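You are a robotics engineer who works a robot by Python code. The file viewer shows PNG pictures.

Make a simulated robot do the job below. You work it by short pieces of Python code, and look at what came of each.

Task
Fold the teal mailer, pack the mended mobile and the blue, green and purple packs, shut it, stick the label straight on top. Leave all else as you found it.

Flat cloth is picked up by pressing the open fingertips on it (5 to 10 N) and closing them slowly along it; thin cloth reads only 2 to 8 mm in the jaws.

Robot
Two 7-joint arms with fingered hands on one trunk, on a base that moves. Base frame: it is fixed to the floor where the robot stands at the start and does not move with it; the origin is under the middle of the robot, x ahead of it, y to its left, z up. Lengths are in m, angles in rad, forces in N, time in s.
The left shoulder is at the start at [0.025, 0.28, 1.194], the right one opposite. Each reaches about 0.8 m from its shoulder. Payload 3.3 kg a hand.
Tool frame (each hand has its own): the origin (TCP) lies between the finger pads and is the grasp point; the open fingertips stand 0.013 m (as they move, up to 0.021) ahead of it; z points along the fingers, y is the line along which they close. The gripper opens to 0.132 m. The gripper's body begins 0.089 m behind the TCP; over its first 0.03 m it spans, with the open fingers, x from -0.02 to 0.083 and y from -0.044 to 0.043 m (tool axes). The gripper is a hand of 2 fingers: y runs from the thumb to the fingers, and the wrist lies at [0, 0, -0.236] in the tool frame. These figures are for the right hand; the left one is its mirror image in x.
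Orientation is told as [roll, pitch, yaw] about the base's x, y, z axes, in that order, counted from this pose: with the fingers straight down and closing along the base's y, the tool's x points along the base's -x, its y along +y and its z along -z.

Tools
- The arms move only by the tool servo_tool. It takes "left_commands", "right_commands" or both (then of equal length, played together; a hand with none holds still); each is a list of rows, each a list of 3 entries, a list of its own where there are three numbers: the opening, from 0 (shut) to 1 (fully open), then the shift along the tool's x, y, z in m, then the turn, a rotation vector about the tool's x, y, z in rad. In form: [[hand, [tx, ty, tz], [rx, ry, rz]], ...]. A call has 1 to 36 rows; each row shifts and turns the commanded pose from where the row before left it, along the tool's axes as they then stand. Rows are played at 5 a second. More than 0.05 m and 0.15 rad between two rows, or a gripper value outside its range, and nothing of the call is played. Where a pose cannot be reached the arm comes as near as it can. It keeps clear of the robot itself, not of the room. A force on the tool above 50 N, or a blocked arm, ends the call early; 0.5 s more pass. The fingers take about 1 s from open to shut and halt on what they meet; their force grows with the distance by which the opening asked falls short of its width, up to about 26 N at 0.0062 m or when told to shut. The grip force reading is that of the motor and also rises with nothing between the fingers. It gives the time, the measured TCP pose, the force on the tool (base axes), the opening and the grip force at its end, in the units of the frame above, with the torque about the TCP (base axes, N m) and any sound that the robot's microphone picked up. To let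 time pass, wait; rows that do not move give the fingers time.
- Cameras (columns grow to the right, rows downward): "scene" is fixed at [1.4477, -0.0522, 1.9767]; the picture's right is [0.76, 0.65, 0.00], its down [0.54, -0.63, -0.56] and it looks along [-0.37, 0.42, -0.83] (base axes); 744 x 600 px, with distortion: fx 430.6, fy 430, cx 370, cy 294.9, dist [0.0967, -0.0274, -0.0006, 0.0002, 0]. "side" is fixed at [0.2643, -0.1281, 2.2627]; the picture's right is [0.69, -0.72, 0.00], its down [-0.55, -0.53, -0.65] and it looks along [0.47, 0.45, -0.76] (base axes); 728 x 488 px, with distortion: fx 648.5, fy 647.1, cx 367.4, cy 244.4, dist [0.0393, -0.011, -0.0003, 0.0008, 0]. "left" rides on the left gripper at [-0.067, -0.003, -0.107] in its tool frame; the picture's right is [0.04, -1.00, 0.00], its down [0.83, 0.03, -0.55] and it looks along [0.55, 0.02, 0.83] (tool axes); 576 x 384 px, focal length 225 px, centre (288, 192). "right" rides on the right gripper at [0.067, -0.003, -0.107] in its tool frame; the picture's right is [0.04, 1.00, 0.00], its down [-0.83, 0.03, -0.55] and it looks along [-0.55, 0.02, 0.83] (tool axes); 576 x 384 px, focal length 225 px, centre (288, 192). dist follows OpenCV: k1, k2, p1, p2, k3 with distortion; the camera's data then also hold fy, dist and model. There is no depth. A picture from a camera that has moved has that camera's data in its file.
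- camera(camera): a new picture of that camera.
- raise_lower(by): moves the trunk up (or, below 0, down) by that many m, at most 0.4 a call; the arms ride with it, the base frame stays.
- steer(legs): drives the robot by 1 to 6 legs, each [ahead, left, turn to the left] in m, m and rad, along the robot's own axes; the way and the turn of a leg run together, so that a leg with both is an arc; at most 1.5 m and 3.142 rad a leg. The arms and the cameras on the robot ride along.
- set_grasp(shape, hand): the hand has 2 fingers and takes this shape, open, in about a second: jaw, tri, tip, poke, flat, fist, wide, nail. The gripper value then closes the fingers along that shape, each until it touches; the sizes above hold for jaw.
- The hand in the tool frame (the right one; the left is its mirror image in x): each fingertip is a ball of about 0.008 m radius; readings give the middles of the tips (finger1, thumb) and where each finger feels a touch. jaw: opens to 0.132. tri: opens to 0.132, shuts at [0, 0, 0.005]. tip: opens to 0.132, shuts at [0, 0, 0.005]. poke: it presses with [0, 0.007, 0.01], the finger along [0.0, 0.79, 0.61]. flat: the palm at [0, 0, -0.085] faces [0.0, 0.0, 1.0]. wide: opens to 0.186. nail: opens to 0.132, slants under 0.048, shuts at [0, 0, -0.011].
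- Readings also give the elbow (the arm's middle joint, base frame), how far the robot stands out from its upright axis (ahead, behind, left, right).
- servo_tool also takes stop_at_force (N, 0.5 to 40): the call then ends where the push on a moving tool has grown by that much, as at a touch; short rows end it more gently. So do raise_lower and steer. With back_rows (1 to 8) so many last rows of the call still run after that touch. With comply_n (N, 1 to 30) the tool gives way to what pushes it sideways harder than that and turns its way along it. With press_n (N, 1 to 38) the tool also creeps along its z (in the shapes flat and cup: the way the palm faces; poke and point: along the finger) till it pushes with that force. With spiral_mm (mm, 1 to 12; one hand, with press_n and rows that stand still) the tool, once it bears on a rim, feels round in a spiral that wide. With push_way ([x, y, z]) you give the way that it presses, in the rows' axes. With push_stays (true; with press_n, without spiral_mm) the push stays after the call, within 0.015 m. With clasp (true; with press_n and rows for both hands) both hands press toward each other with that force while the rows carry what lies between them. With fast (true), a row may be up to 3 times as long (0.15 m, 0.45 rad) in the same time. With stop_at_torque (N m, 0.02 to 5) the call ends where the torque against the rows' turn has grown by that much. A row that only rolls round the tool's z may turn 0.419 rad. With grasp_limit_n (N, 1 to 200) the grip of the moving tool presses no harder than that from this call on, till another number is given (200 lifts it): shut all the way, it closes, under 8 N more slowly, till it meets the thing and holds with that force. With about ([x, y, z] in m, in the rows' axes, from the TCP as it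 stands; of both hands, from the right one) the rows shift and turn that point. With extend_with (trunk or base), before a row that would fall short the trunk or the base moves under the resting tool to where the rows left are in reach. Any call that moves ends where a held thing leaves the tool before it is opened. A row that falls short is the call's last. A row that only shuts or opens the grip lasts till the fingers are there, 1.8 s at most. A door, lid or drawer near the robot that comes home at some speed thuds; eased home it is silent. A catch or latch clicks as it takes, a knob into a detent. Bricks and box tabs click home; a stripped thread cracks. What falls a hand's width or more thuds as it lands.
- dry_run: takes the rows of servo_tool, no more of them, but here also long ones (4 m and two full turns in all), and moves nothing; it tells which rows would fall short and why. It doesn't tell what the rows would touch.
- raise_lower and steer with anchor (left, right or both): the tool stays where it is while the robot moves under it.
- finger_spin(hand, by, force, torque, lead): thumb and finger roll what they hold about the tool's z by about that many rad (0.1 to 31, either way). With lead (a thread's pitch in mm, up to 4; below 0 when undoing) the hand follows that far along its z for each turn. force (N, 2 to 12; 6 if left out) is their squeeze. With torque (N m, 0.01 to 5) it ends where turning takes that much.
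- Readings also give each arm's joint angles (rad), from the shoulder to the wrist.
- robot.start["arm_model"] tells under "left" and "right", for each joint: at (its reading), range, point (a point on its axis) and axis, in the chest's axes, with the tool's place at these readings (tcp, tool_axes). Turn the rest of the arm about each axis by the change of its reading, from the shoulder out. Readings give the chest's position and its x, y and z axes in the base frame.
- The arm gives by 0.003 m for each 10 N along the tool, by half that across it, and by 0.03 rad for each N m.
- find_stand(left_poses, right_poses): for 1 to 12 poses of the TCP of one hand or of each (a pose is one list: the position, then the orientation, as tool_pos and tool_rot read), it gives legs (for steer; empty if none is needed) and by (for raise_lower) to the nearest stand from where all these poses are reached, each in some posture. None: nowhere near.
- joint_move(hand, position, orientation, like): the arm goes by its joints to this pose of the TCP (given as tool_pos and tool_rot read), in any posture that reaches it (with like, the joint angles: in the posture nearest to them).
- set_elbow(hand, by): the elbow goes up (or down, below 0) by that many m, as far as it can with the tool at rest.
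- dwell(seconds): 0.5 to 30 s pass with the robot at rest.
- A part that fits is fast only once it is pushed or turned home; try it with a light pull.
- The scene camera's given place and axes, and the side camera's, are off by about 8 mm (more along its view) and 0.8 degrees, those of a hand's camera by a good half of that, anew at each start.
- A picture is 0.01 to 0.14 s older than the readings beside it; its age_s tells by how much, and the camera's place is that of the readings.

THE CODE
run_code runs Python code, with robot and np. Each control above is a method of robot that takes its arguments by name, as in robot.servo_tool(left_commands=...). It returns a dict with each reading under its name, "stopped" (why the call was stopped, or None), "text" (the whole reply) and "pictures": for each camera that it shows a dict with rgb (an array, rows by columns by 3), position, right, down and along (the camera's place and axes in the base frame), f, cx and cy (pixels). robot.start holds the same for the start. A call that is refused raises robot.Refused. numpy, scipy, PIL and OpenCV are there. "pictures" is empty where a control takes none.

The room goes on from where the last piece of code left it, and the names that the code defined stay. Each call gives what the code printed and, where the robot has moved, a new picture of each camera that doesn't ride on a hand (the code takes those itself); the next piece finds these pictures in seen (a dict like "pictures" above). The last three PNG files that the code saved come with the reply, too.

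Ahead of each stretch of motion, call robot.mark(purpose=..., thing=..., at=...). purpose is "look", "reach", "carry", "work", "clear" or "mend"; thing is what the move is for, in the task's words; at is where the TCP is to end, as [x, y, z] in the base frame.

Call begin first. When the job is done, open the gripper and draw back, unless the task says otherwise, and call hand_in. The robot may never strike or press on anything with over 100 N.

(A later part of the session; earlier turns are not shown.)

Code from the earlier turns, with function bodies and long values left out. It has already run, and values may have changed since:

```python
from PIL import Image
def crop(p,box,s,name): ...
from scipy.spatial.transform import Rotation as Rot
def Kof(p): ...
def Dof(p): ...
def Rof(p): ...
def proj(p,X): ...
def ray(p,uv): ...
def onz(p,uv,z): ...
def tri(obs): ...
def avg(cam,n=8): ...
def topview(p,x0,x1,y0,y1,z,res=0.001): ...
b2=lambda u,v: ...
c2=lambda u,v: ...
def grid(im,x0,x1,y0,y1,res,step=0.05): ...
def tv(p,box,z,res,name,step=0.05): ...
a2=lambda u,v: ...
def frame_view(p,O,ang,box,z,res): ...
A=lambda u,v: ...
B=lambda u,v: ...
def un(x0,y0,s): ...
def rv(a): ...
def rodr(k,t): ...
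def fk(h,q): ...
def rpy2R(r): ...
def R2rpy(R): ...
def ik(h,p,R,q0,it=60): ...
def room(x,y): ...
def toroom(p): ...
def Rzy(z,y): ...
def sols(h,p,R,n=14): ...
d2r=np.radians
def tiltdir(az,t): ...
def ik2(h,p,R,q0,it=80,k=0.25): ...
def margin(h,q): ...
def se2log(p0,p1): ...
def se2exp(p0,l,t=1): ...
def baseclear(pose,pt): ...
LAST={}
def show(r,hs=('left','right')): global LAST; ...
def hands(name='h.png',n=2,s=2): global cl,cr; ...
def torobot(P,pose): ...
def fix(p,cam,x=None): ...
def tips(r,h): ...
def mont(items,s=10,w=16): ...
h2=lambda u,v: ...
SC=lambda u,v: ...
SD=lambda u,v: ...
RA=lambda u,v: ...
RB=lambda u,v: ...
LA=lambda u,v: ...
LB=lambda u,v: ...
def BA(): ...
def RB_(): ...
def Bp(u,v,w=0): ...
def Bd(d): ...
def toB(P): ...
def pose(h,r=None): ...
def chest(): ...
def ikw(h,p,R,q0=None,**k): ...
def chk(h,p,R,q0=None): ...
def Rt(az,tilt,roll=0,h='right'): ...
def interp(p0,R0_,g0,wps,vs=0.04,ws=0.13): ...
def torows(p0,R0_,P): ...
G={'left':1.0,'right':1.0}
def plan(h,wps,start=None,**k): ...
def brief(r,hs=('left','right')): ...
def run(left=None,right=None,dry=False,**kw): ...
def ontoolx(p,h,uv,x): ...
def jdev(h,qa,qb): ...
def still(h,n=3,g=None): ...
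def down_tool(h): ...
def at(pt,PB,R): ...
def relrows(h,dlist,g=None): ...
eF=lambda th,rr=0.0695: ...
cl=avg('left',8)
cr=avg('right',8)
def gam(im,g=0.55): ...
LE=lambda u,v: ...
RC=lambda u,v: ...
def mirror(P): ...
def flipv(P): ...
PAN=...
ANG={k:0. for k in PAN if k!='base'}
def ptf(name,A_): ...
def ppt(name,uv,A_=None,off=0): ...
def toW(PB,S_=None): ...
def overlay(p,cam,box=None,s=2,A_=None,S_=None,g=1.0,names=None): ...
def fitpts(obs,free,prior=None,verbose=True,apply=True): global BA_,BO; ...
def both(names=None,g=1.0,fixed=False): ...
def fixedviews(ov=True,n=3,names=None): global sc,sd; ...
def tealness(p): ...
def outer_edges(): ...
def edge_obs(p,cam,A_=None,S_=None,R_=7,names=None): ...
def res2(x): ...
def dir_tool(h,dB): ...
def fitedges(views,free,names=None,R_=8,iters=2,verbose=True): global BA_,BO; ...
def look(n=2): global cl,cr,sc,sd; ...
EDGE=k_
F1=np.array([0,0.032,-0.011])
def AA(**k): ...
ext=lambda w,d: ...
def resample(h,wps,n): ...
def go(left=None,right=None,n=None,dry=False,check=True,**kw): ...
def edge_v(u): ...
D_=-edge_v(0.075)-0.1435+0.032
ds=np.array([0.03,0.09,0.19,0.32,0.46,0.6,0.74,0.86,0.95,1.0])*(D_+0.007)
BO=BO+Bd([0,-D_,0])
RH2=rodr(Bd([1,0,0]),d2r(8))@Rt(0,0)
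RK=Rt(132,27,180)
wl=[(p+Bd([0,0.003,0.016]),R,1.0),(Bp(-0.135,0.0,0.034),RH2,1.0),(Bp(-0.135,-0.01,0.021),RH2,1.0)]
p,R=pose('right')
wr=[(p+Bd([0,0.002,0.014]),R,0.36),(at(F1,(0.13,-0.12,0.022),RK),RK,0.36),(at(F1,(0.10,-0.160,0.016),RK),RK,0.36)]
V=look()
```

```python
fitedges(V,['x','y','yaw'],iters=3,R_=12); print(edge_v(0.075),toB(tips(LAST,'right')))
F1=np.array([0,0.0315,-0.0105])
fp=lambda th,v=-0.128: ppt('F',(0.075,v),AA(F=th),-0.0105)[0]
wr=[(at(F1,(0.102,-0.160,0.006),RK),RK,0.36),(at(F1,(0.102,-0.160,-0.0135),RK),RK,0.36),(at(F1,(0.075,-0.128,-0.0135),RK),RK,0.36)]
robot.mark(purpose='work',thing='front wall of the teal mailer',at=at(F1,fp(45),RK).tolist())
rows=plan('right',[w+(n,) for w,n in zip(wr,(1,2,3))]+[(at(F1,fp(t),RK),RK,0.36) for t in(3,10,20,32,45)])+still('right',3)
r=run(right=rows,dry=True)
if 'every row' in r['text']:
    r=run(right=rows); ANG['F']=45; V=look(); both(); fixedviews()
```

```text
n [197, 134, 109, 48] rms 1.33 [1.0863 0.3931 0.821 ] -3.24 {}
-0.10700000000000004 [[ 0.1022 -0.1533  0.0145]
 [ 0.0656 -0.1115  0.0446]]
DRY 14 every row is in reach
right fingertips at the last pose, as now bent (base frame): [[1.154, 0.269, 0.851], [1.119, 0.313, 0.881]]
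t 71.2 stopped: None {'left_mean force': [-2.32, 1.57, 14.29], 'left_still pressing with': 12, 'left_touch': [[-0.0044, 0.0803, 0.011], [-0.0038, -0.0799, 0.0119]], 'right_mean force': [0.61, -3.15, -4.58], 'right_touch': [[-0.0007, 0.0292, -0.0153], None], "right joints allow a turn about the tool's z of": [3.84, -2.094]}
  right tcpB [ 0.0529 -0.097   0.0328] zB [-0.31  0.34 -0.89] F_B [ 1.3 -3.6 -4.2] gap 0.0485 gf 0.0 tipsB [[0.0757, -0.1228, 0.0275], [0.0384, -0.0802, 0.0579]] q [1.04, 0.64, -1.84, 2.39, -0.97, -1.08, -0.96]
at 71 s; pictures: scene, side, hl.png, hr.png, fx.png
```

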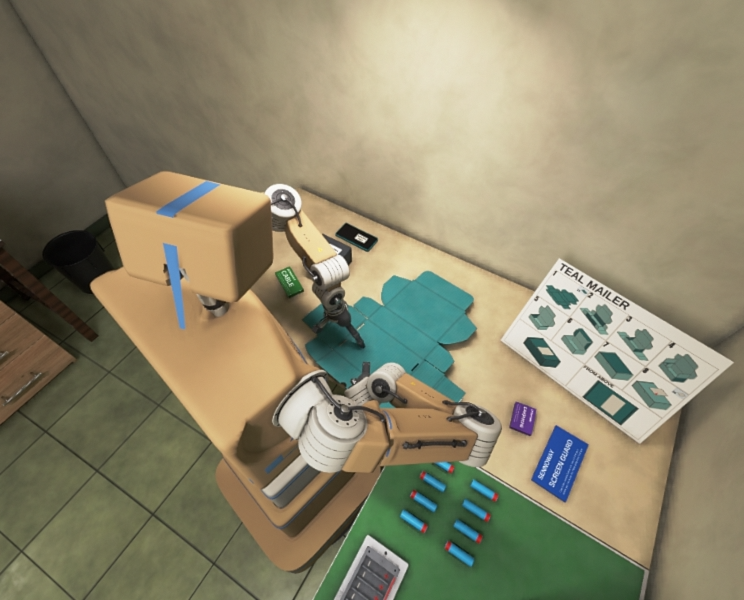

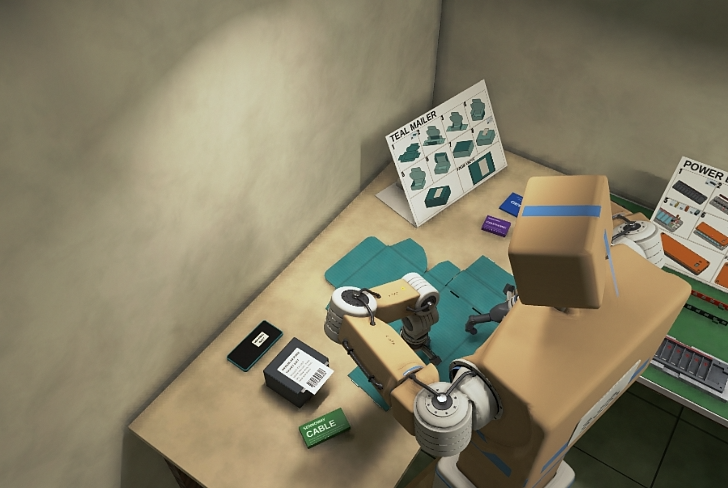

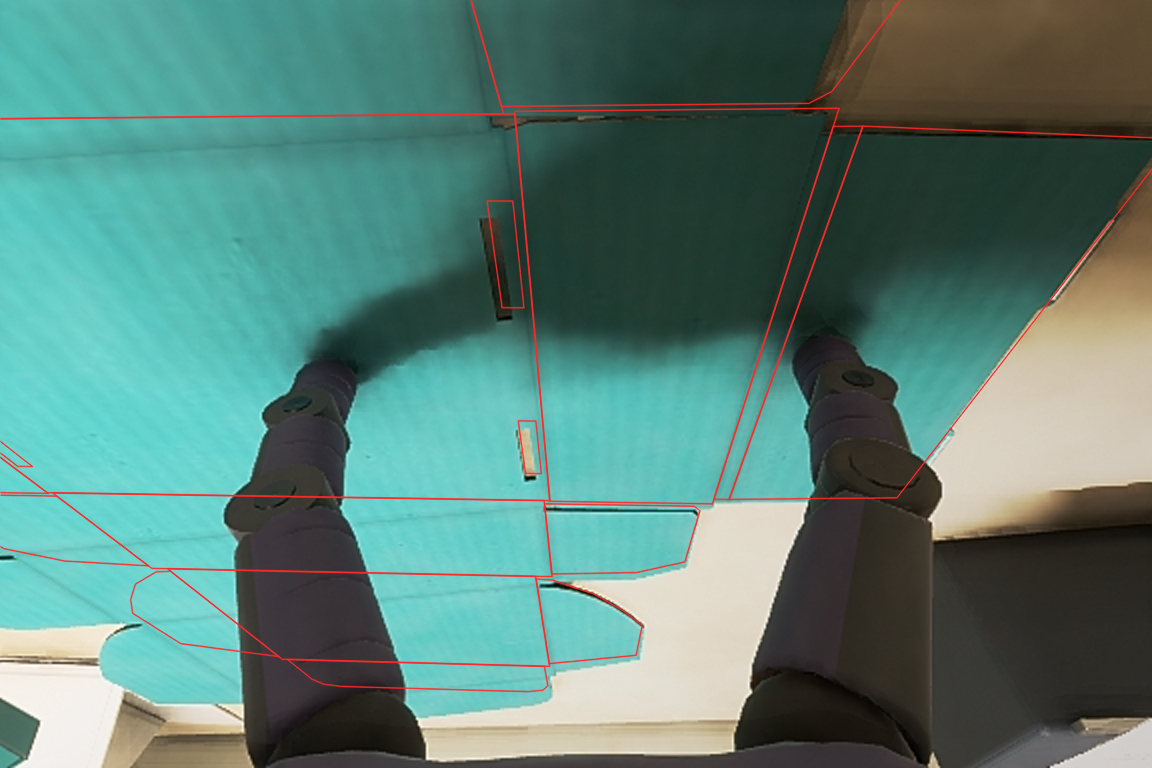

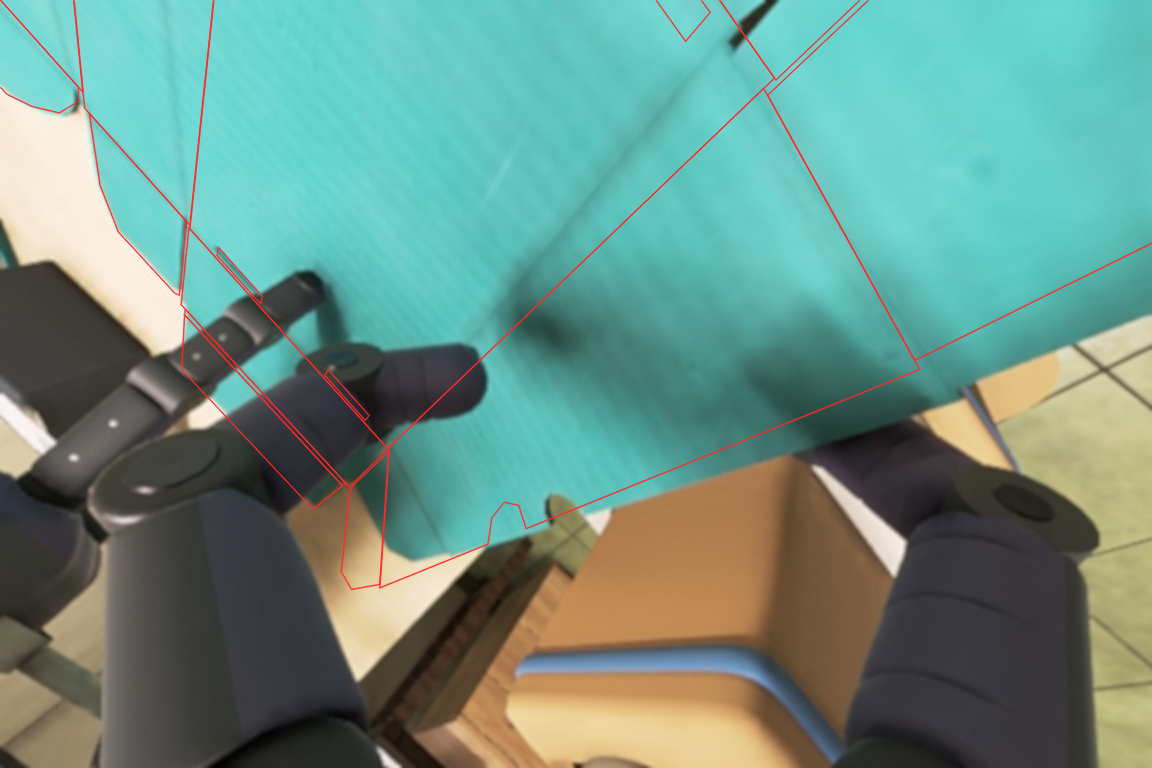

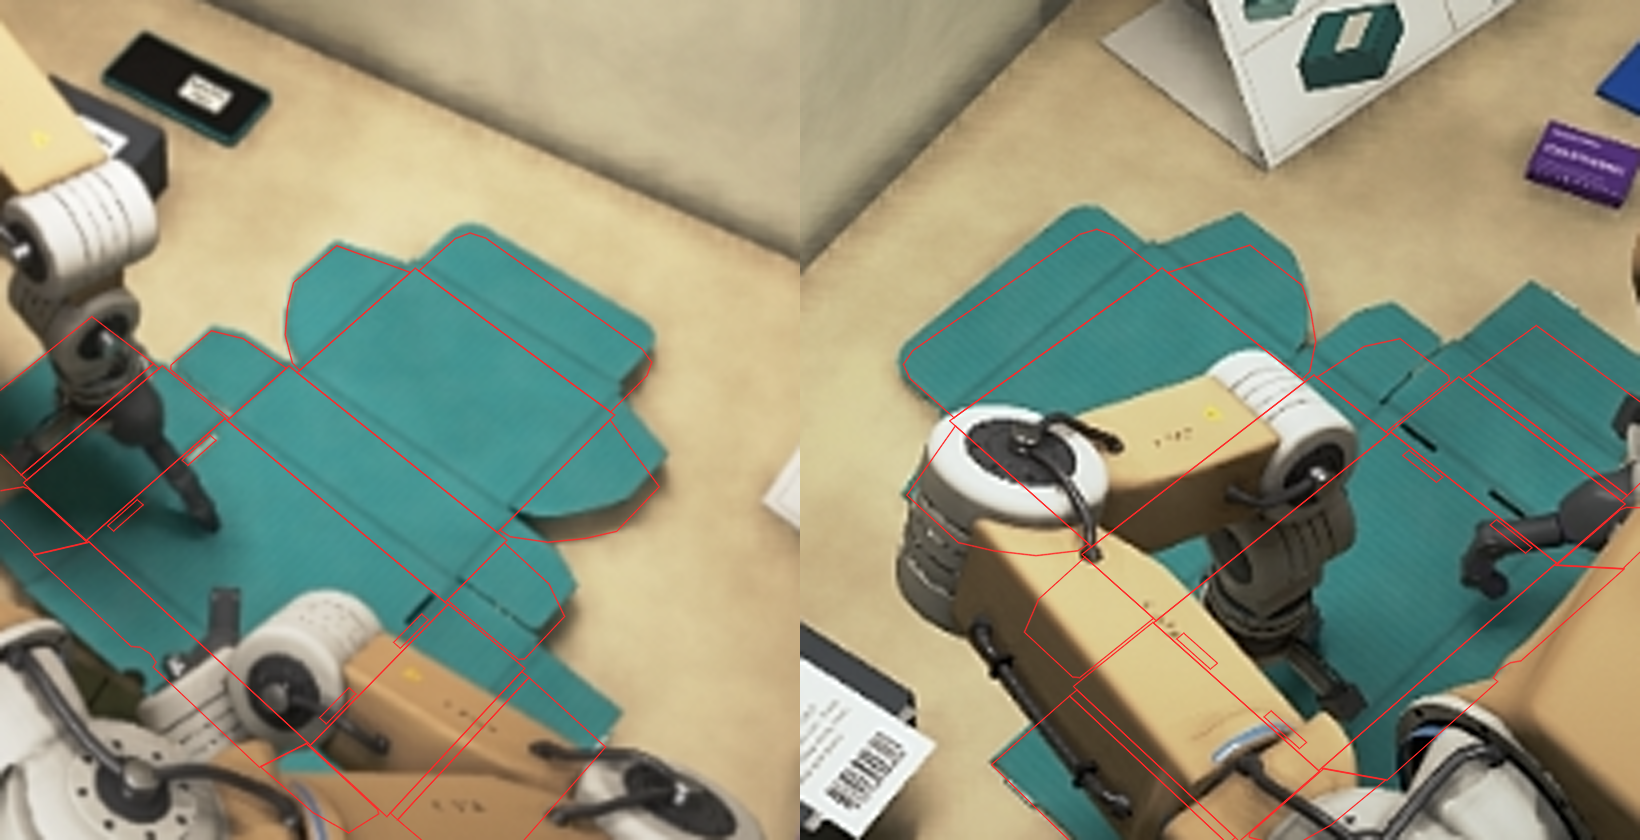

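```python
p,R=pose('left'); ax=R.T@Bd([0,1,0])
rows=[[1.0,[0,0,0],(ax*d2r(2)).tolist()],[1.0,[0,0,0],(ax*d2r(2)).tolist()]]+still('left',4)
r1=run(left=rows,dry=True)
fp=lambda th,u=0.075,v=-0.128: ppt('F',(u,v),AA(F=th),-0.0105)[0]
seq=[fp(t,u)-fp(45) for t,u in((52,0.069),(62,0.059),(74,0.047),(86,0.038),(98,0.035),(108,0.035),(115,0.035))]
r2=run(right=relrows('right',seq),dry=True)
if 'every row' in r1['text']:
    robot.mark(purpose='work',thing='base of the teal mailer (hold down)',at=p.tolist())
    r=run(left=rows,press_n=20,push_stays=True,push_way=down_tool('left')); brief(r,['right'])
    V=look(); both()
```

```text
DRY 6 every row is in reach
left fingertips at the last pose, as now bent (base frame): [[1.033, 0.389, 0.827], [0.883, 0.396, 0.832]]
DRY 7 every row is in reach
right fingertips at the last pose, as now bent (base frame): [[1.117, 0.33, 0.873], [1.082, 0.374, 0.903]]
t 73.0 stopped: None {'left_mean force': [-2.91, 1.24, 16.92], 'left_still pressing with': 20, 'left_touch': [[-0.0039, 0.0817, 0.0114], [-0.0006, -0.0749, 0.0118]], 'right_mean force': [1.5, -0.9, -6.42], 'right_touch': [[0.002, 0.0264, -0.0139], None], "left joints allow a turn about the tool's z of": [1.92, -1.396]}
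  left tcpB [-0.1272 -0.0076  0.015 ] zB [-0.    0.14 -0.99] F_B [-2.1  0.9 17.8] gap 0.1319 gf 0.1 tipsB [[-0.0525, -0.0057, 0.0095], [-0.2026, -0.0081, 0.0102]] q [1.44, -0.11, -2.0, 1.58, -1.18, -0.29, 1.74]
t 73.0 stopped: None {'left_mean force': [-2.91, 1.24, 16.92], 'left_still pressing with': 20, 'left_touch': [[-0.0039, 0.0817, 0.0114], [-0.0006, -0.0749, 0.0118]], 'right_mean force': [1.5, -0.9, -6.42], 'right_touch': [[0.002, 0.0264, -0.0139], None], "left joints allow a turn about the tool's z of": [1.92, -1.396]}
  right tcpB [ 0.0524 -0.0952  0.0325] zB [-0.31  0.34 -0.89] F_B [ 0.9  0.4 -5.9] gap 0.0476 gf 0.0 tipsB [[0.0732, -0.1196, 0.0281], [0.0379, -0.0785, 0.0577]] q [1.04, 0.65, -1.84, 2.39, -0.96, -1.08, -0.97]
at 73 s; pictures: scene, side, hl.png, hr.png
```

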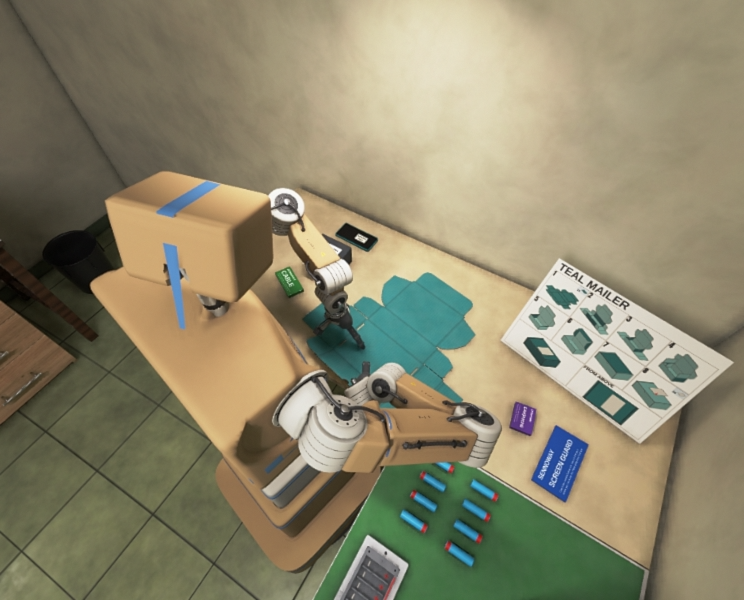

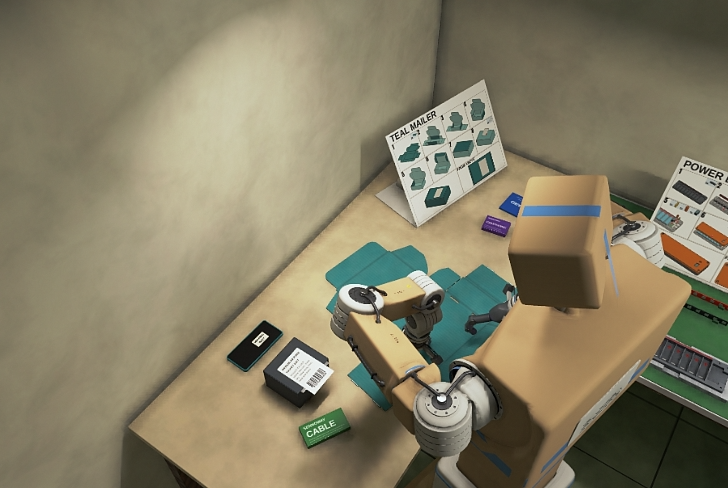

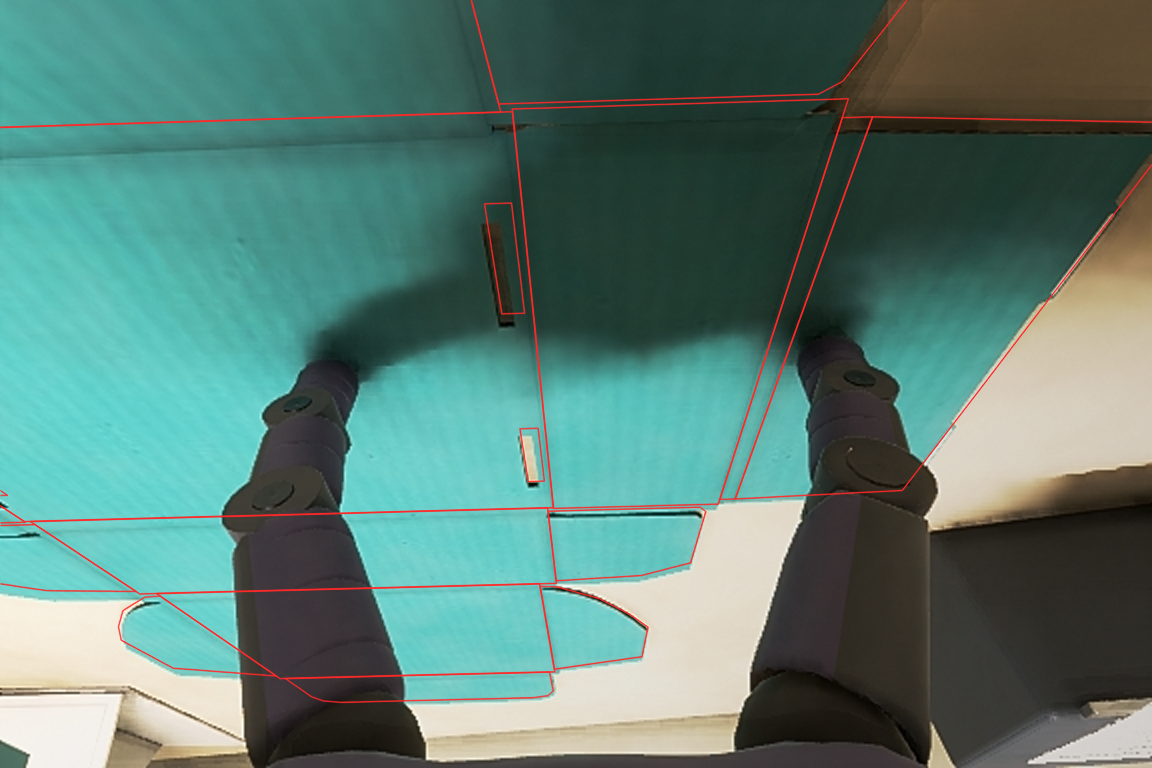

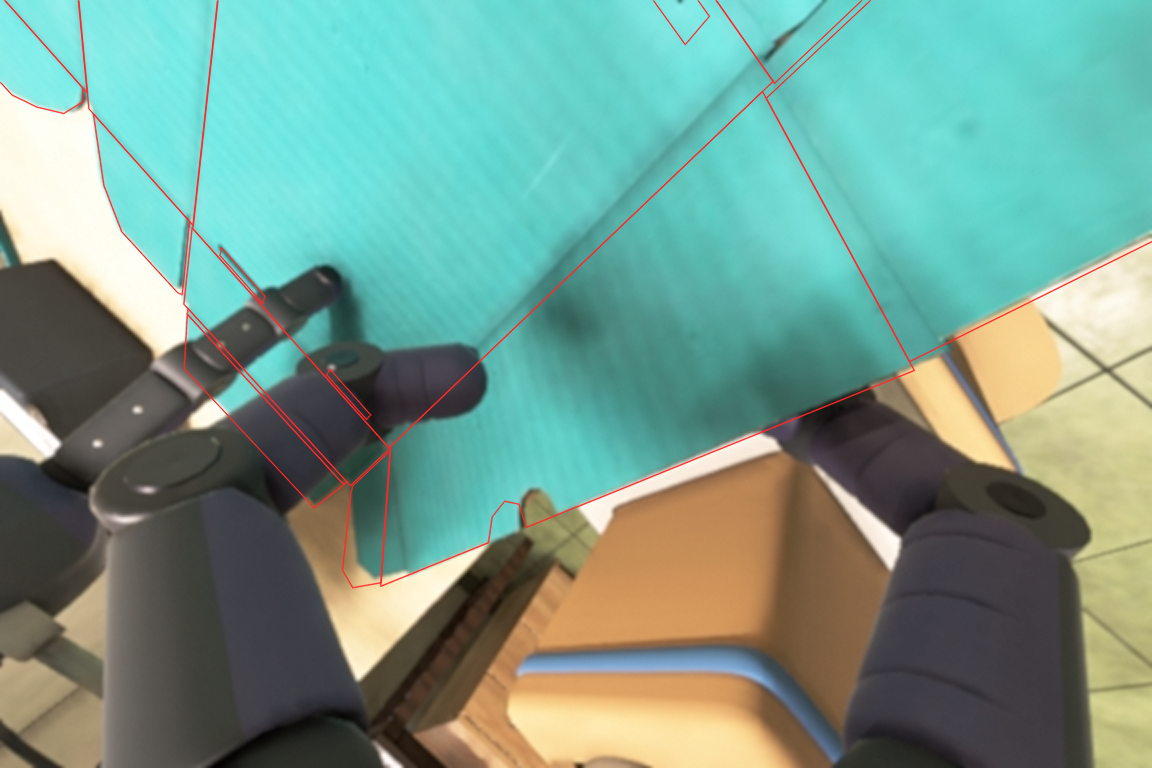

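```python
ANG['F']=38; BO=BO+Bd([0.001,0.004,0])
flat=[n for n in PAN if n not in('F','eFL','eFR')]
fitedges(V,['x','y','yaw'],names=flat,iters=3,R_=8)
fitpts([(cr,'right','F',(.112,-.1435),h2(945,341)),(cr,'right','F',(0,-.133),h2(532,490)),(cr,'right','F',(-.112,-.1435),h2(408,571))],['F'])
print(toB(tips(LAST,'right')),fp(ANG['F']))
cur=toB(tips(LAST,'right'))[0]+np.array([0,0.001,0.002])
seq=[fp(t,u)-cur for t,u in((46,0.067),(56,0.057),(68,0.046),(80,0.036),(90,0.032))]
robot.mark(purpose='work',thing='front wall of the teal mailer',at=at(F1,fp(90,0.032),RK).tolist())
r=run(right=relrows('right',seq)+still('right',3)); ANG['F']=88; V=look(); both()
```

```text
n [149, 131, 102, 31] rms 0.74 [1.0885 0.398  0.821 ] -2.57 {}
{'F': np.float64(32.8)} res [2.2 2.7 1.5]
[[ 0.0698 -0.1254  0.0281]
 [ 0.035  -0.0838  0.0577]] [ 0.075  -0.1251  0.0204]
t 75.1 stopped: None {'left_mean force': [-0.59, 1.98, 18.91], 'left_still pressing with': 20, 'left_touch': [[-0.0036, 0.0811, 0.0108], [-0.0022, -0.0775, 0.0104]], 'right_mean force': [1.87, -4.85, -0.72], 'right_touch': [[0.0047, 0.0277, -0.0031], None], "right joints allow a turn about the tool's z of": [3.665, -2.443]}
  right tcpB [ 0.011  -0.0618  0.057 ] zB [-0.3   0.34 -0.89] F_B [ 1.7 -4.2 -0.3] gap 0.0486 gf 0.0 tipsB [[0.0328, -0.0866, 0.0539], [-0.0033, -0.0448, 0.082]] q [1.23, 0.42, -1.81, 2.31, -1.21, -0.9, -0.61]
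at 75 s; pictures: scene, side, hl.png, hr.png
```

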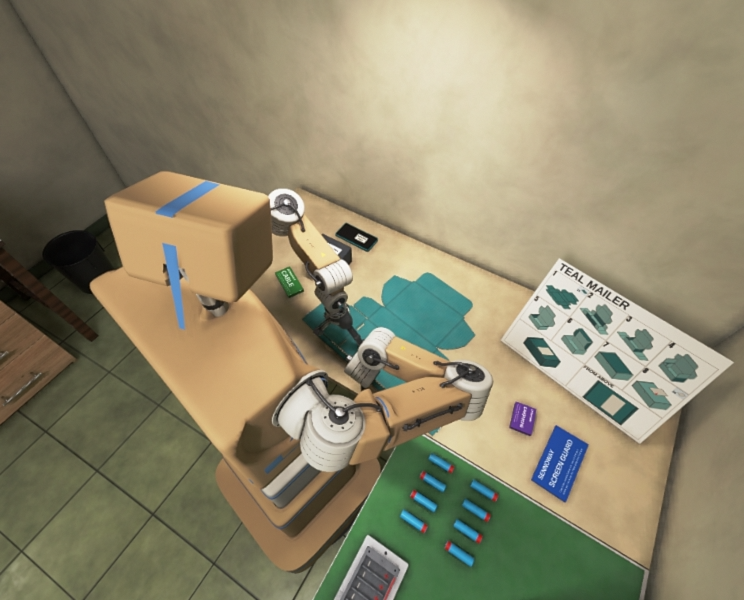

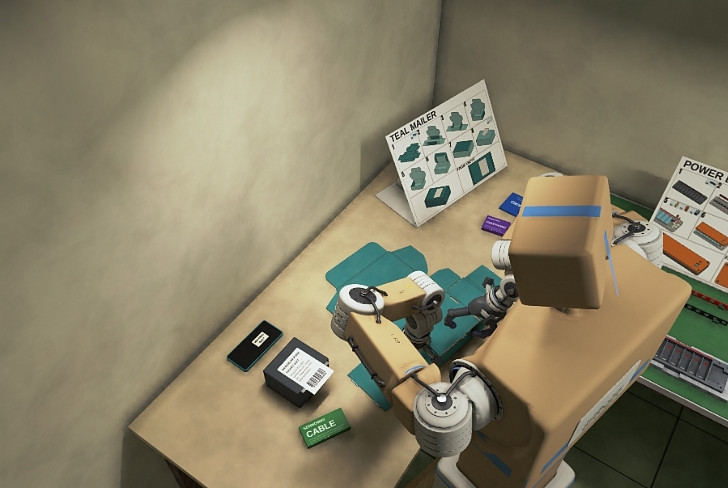

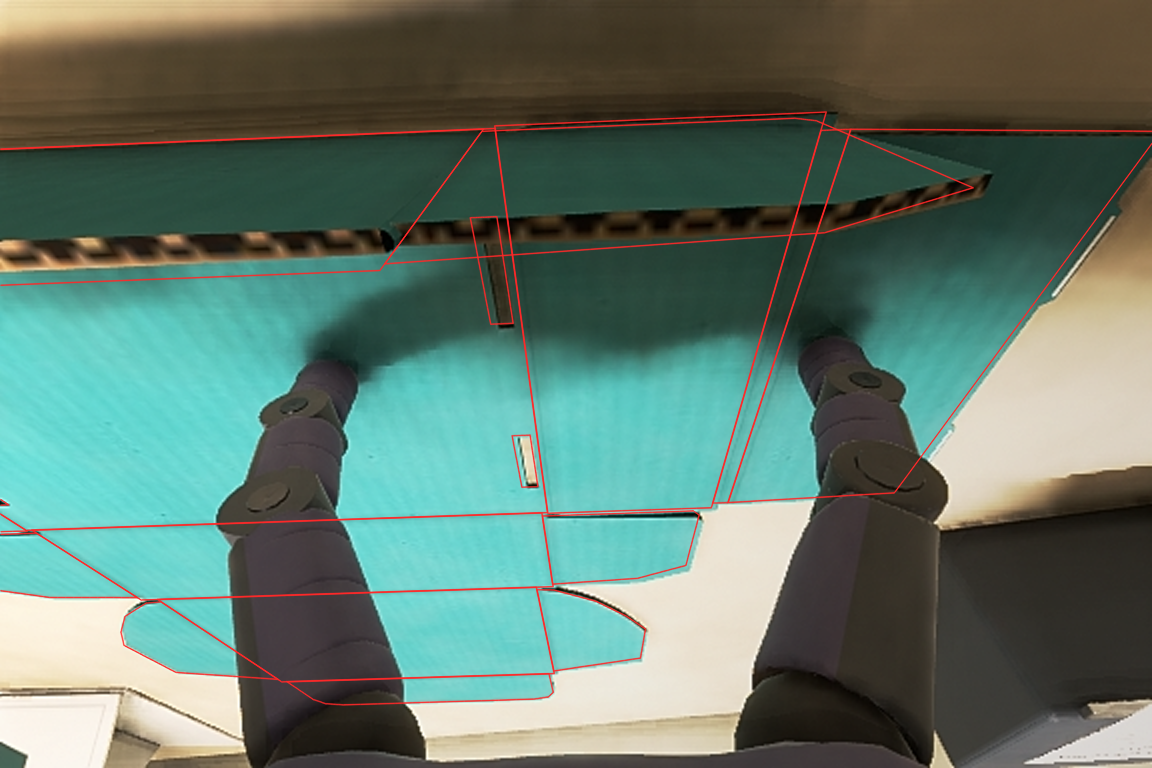

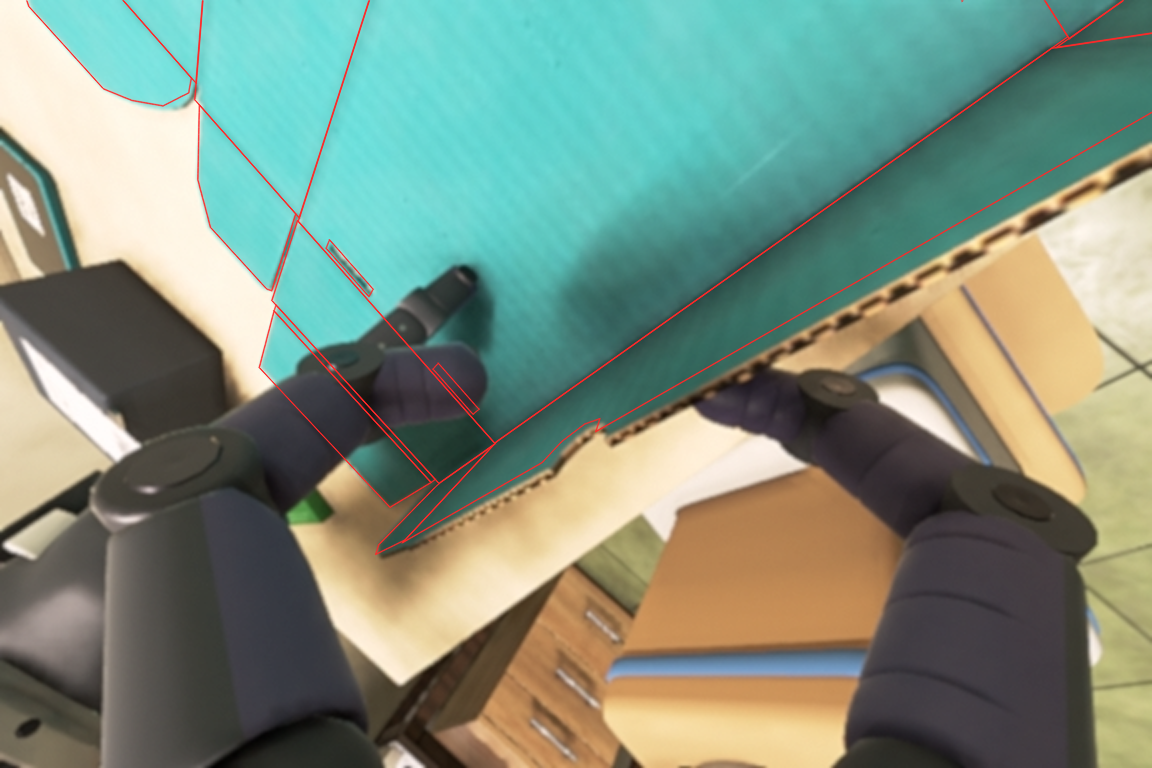

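```python
seq=[fp(t,0.032)-fp(90,0.032) for t in(100,110,118,122)]
robot.mark(purpose='work',thing='front wall of the teal mailer',at=at(F1,fp(122,0.032),RK).tolist())
r=run(right=relrows('right',seq)+still('right',2)); 
ANG['F']=118; cr=avg('right',1); Image.fromarray(overlay(cr,'right')).save('a.png'); cr_o=cr
seq=[fp(t,0.032)-fp(122,0.032) for t in(112,100,88,80)]
r=run(right=relrows('right',seq)+still('right',2)); ANG['F']=90; V=look(); both()
```

```text
t 76.8 stopped: None {'left_mean force': [-0.46, 2.2, 20.18], 'left_still pressing with': 20, 'left_touch': [[-0.0043, 0.079, 0.0108], [-0.0024, -0.0767, 0.011]], 'right_mean force': [-0.06, -4.11, 0.52], 'right_touch': [[0.0049, 0.0262, -0.0028], None], "right joints allow a turn about the tool's z of": [3.84, -2.269]}
  right tcpB [ 0.01   -0.0326  0.0557] zB [-0.3   0.34 -0.89] F_B [-0.2 -3.1  1.5] gap 0.047 gf 0.0 tipsB [[0.0313, -0.0571, 0.0518], [-0.0043, -0.0155, 0.0808]] q [1.23, 0.47, -1.76, 2.21, -1.11, -0.83, -0.8]
t 78.3 stopped: None {'left_mean force': [0.08, 1.81, 19.21], 'left_still pressing with': 20, 'left_touch': [[-0.0039, 0.0809, 0.0105], [-0.0036, -0.079, 0.0106]], 'right_mean force': [0.29, -1.04, -0.16], 'right_touch': [[0.0035, 0.0274, -0.01], None], "right joints allow a turn about the tool's z of": [3.491, -2.443]}
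  right tcpB [ 0.0112 -0.0697  0.0572] zB [-0.3   0.34 -0.89] F_B [-0.1 -1.2  0. ] gap 0.049 gf 0.1 tipsB [[0.0338, -0.0955, 0.0511], [-0.0033, -0.0528, 0.0822]] q [1.22, 0.39, -1.82, 2.33, -1.25, -0.93, -0.54]
at 78 s; pictures: scene, side, a.png, hl.png, hr.png
```

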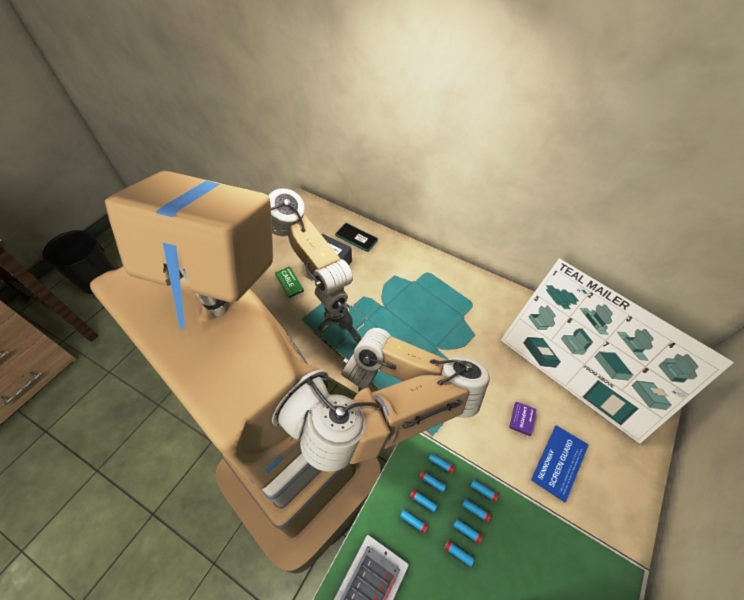

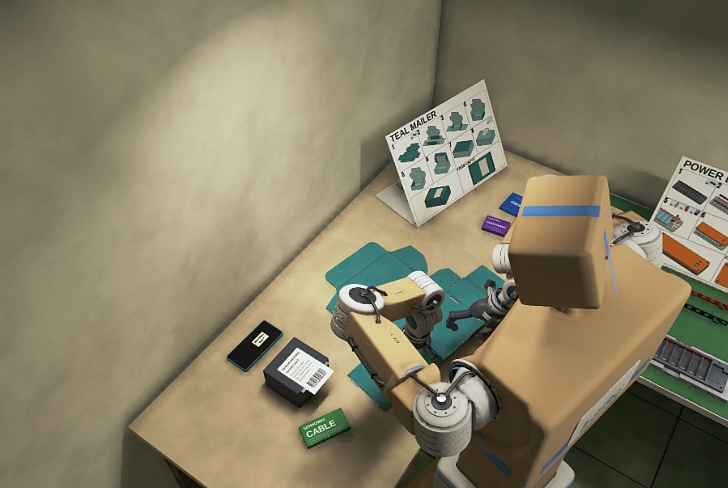

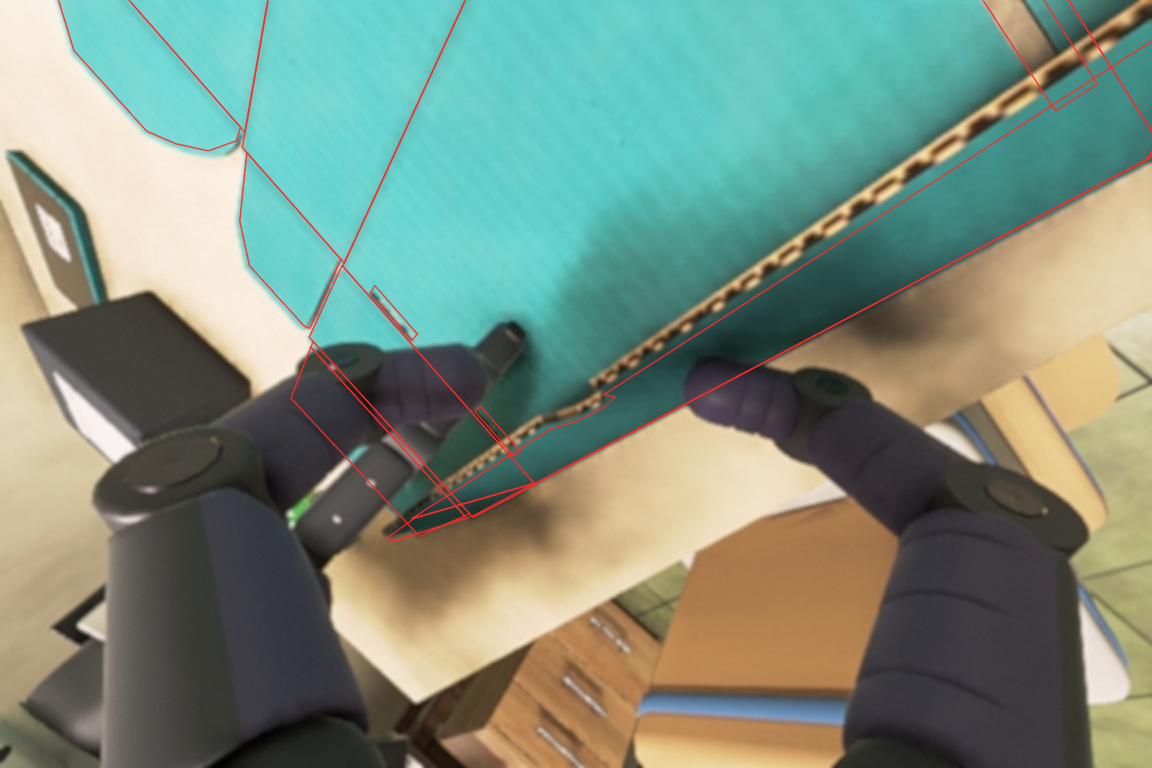

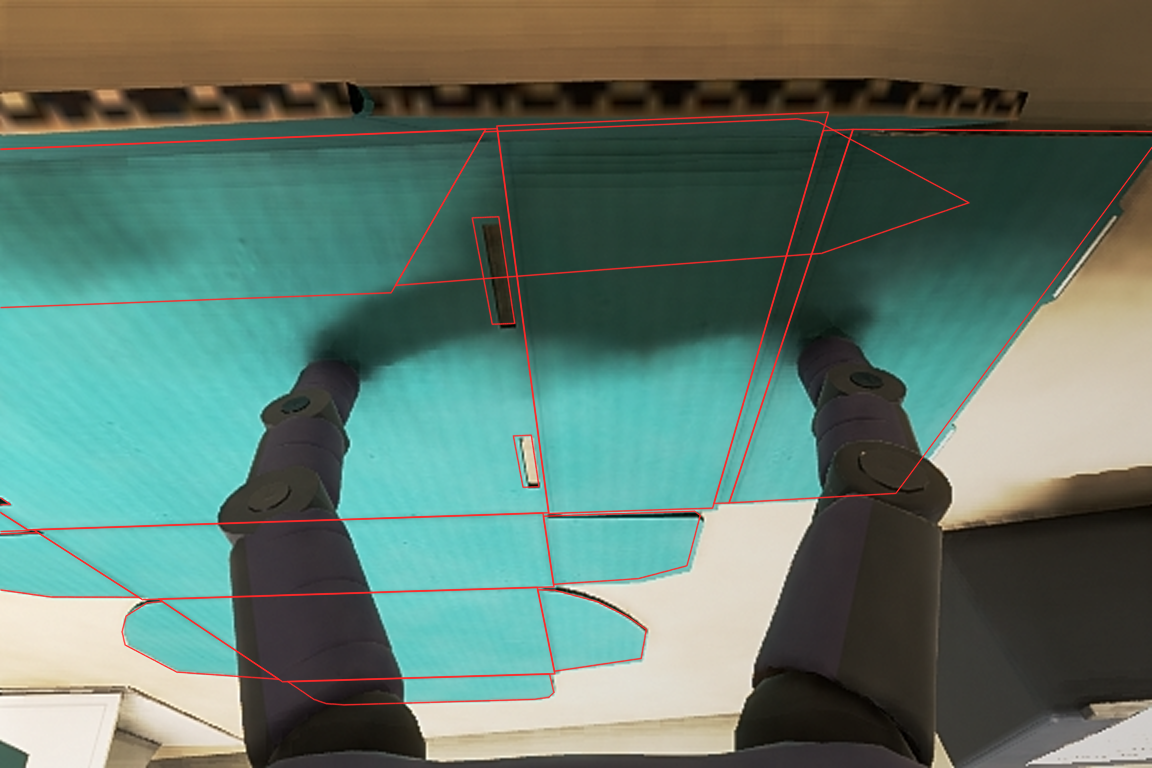

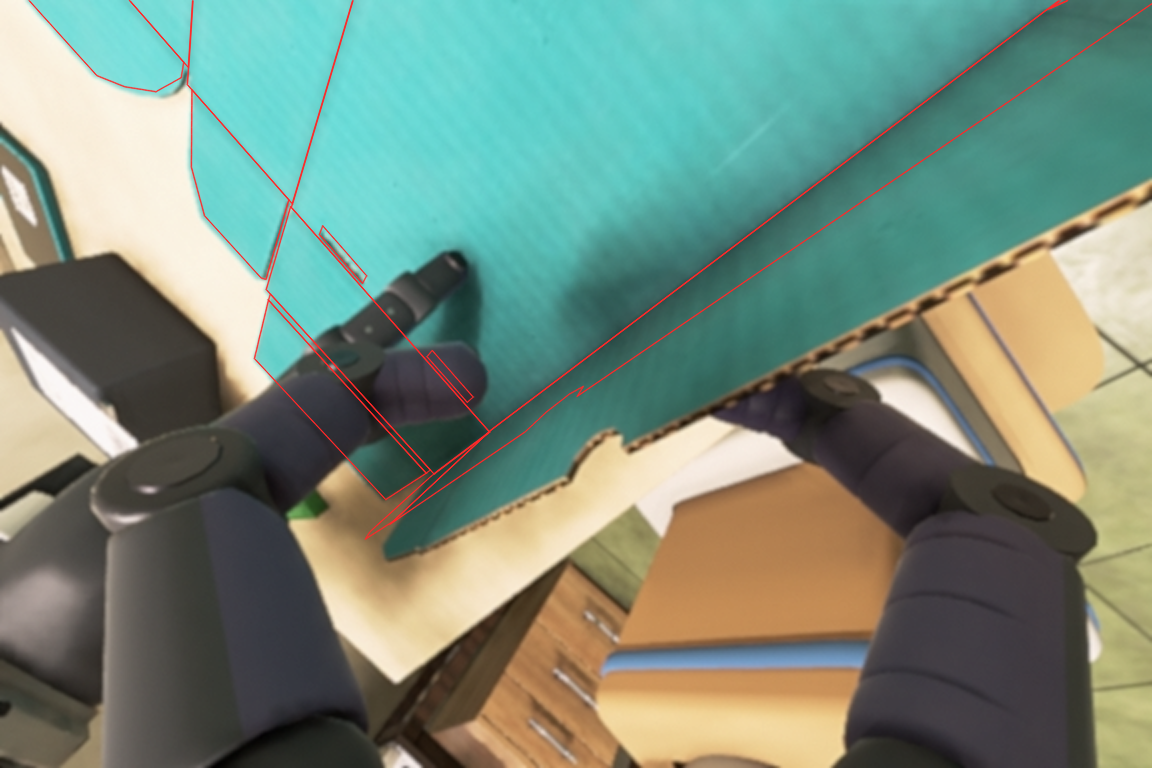

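```python
fitpts([(cr_o,'right','F',(.011,-.1435),h2(590,383)),(cr_o,'right','F',(-.011,-.1435),h2(540,416))],['F'])
fitpts([(cr,'right','F',(.011,-.1435),h2(625,446)),(cr,'right','F',(-.011,-.1435),h2(568,477)),(cl,'left','F',(-.112,-.1435),h2(353,114))],['F'])
seq=[fp(t,u)-fp(80,0.032) for t,u in((70,0.037),(60,0.045),(54,0.05))]
robot.mark(purpose='work',thing='front wall of the teal mailer',at=at(F1,fp(54,0.05),RK).tolist())
r=run(right=relrows('right',seq,None)+still('right',2))
ANG['F']=62; cr=avg('right',2); Image.fromarray(overlay(cr,'right')).save('a.png'); cr_r=cr
RH3=rodr(Bd([1,0,0]),d2r(8))@Rt(180,3,180); print(RB_().T@RH3)
FO=np.array([0,0.075,0.005])
p,R=pose('left')
wl=[(p+[0,0,0.018],R,1.0),(at(FO,(-0.035,0.03,0.022),RH3),RH3,1.0),(at(FO,(-0.035,0.033,0.014),RH3),RH3,1.0)]
go(left=wl,dry=True)
```

```text
{'F': np.float64(121.1)} res [4.2 3.2]
{'F': np.float64(77.3)} res [2.8 3.4 7.3]
t 80.1 stopped: None {'left_mean force': [0.3, 0.6, 20.3], 'left_still pressing with': 20, 'left_touch': [[-0.0041, 0.0804, 0.0104], [-0.0027, -0.0776, 0.011]], 'right_mean force': [0.15, -0.01, 0.29], "right joints allow a turn about the tool's z of": [3.665, -2.269]}
  right tcpB [ 0.029  -0.0904  0.0416] zB [-0.3   0.34 -0.89] F_B [0.1 0.  0.2] gap 0.0481 gf 0.1 tipsB [[0.0503, -0.1146, 0.0372], [0.0145, -0.0734, 0.0666]] q [1.17, 0.47, -1.89, 2.37, -1.16, -1.03, -0.63]
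[[ 0.      0.9986 -0.0523]
 [ 0.9903  0.0073  0.139 ]
 [ 0.1392 -0.0518 -0.9889]]
DRY 3 every row is in reach
left fingertips at the last pose, as now bent (base frame): [[1.053, 0.432, 0.825], [0.905, 0.438, 0.838]]
at 80 s; pictures: scene, side, a.png
```

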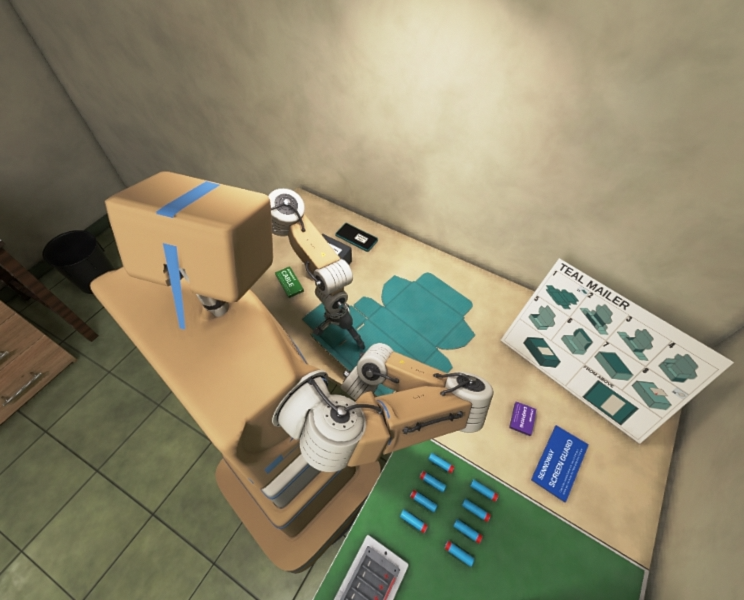

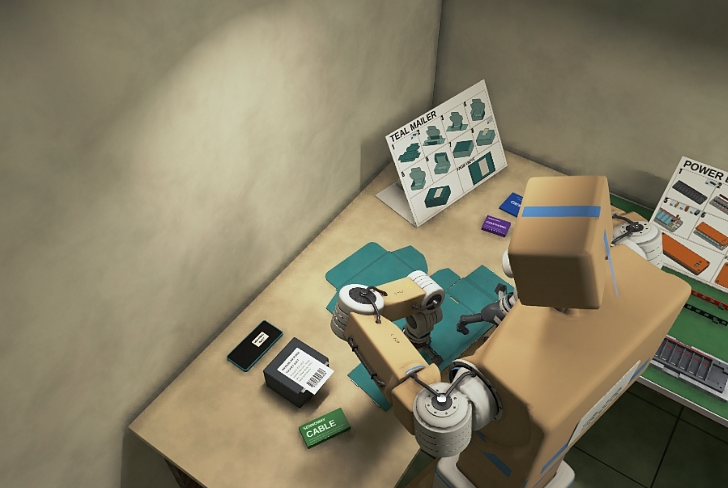

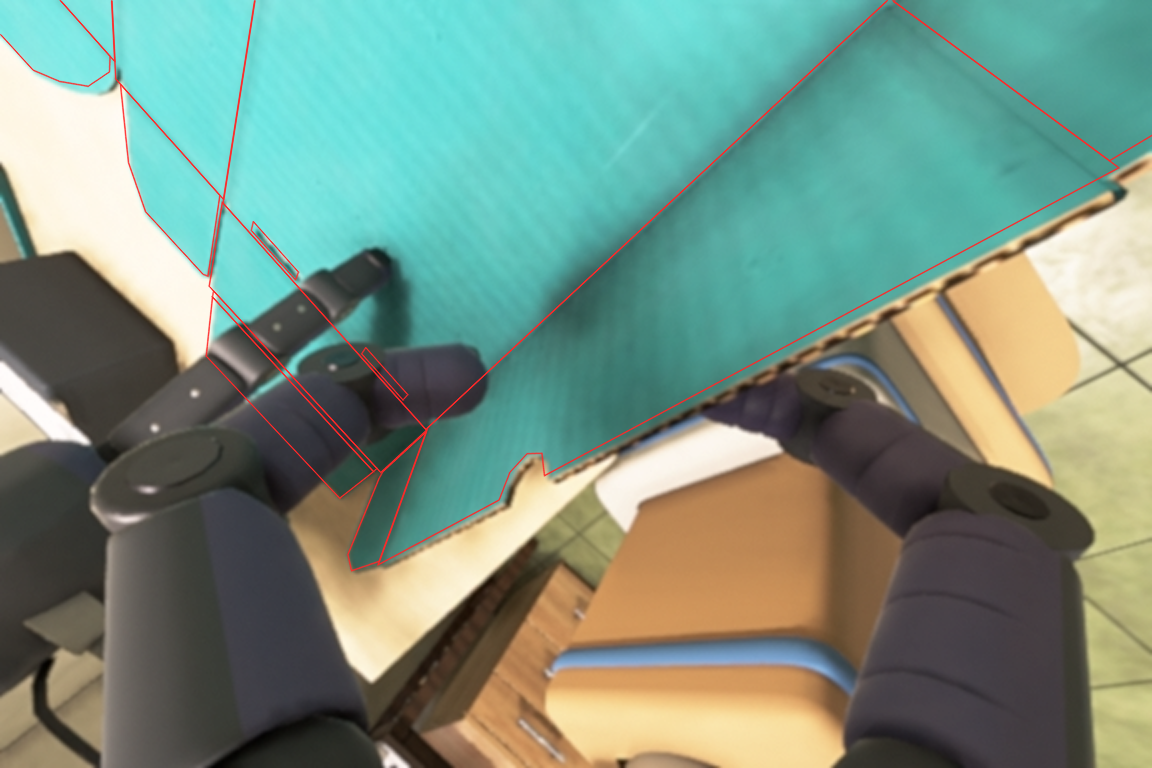

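```python
fitpts([(cr_r,'right','F',(.112,-.1435),h2(1116,190)),(cr_r,'right','F',(.011,-.1435),h2(547,477)),(cr_r,'right','F',(-.011,-.1435),h2(502,505))],['F'])
robot.mark(purpose='work',thing='base of the teal mailer (hold down)',at=wl[-1][0].tolist())
r=go(left=wl,n=5)
r=run(left=relrows('left',[(0,0,-0.002)])+still('left',4),press_n=16,push_stays=True,push_way=down_tool('left'))
cur=toB(tips(LAST,'right'))[0]
seq=[fp(t,u)-cur for t,u in((64,0.05),(80,0.05),(98,0.05),(116,0.05),(132,0.05),(144,0.05),(151,0.05))]
rows=relrows('right',seq)+still('right',2)
r=run(right=rows,dry=True)
if 'every row' in r['text']:
    robot.mark(purpose='work',thing='front wall of the teal mailer',at=at(F1,fp(151,0.05),RK).tolist())
    r=run(right=rows); ANG['F']=150; cr_o=avg('right',1); Image.fromarray(overlay(cr_o,'right')).save('a.png')
    r=run(right=relrows('right',[fp(t,0.05)-fp(151,0.05) for t in(140,122,104,88,76)])+still('right',2)); ANG['F']=85; V=look(); both()
```

```text
{'F': np.float64(60.3)} res [5.9 2.  2.2]
t 81.5 stopped: None {'left_touch': [[-0.0038, 0.0805, 0.0098], None], "left joints allow a turn about the tool's z of": [0.524, -1.571]}
  left tcpB [-0.1128  0.0319  0.0176] zB [-0.07  0.14 -0.99] F_B [-2.9 -0.6  7.9] gap 0.1309 gf 0.1 tipsB [[-0.0385, 0.0323, 0.0077], [-0.1888, 0.0318, 0.0178]] q [1.45, -0.25, -2.01, 1.26, -1.21, -0.13, 1.57]
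t 83.0 stopped: None {'left_mean force': [-4.87, -0.5, 15.04], 'left_still pressing with': 16, 'left_touch': [[-0.0033, 0.0825, 0.0104], None], 'right_mean force': [0.1, -0.12, 0.13], "left joints allow a turn about the tool's z of": [0.524, -1.571]}
  left tcpB [-0.111   0.033   0.0165] zB [-0.05  0.14 -0.99] F_B [-5.3  0.6 16.1] gap 0.132 gf 0.0 tipsB [[-0.0338, 0.0341, 0.0088], [-0.187, 0.0326, 0.0151]] q [1.45, -0.23, -2.01, 1.27, -1.19, -0.15, 1.57]
DRY 9 every row is in reach
right fingertips at the last pose, as now bent (base frame): [[1.138, 0.363, 0.857], [1.103, 0.406, 0.886]]
t 85.3 stopped: None {'left_mean force': [-0.86, 3.06, 16.5], 'left_still pressing with': 16, 'left_touch': [[-0.0034, 0.0811, 0.011], None], 'right_mean force': [0.97, -10.27, 9.04], 'right_touch': [[0.0049, 0.0254, -0.005], None], "right joints allow a turn about the tool's z of": [4.189, -2.094]}
  right tcpB [ 0.0296 -0.0117  0.0436] zB [-0.29  0.33 -0.9 ] F_B [  2.5 -11.6  11.2] gap 0.0478 gf 0.0 tipsB [[0.051, -0.0366, 0.0421], [0.015, 0.0055, 0.0684]] q [1.2, 0.57, -1.74, 2.13, -0.97, -0.76, -1.03]
t 86.9 stopped: None {'left_mean force': [0.58, 2.25, 15.78], 'left_still pressing with': 16, 'left_touch': [[-0.0038, 0.081, 0.0102], None], 'right_mean force': [-0.05, -0.36, -0.32], "right joints allow a turn about the tool's z of": [3.665, -2.269]}
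  right tcpB [ 0.0287 -0.075   0.0532] zB [-0.3   0.34 -0.89] F_B [-0.1 -0.3  0.1] gap 0.0486 gf 0.1 tipsB [[0.0503, -0.0998, 0.0489], [0.0143, -0.058, 0.0783]] q [1.21, 0.48, -1.85, 2.36, -1.17, -0.96, -0.65]
at 87 s; pictures: scene, side, a.png, hl.png, hr.png
```

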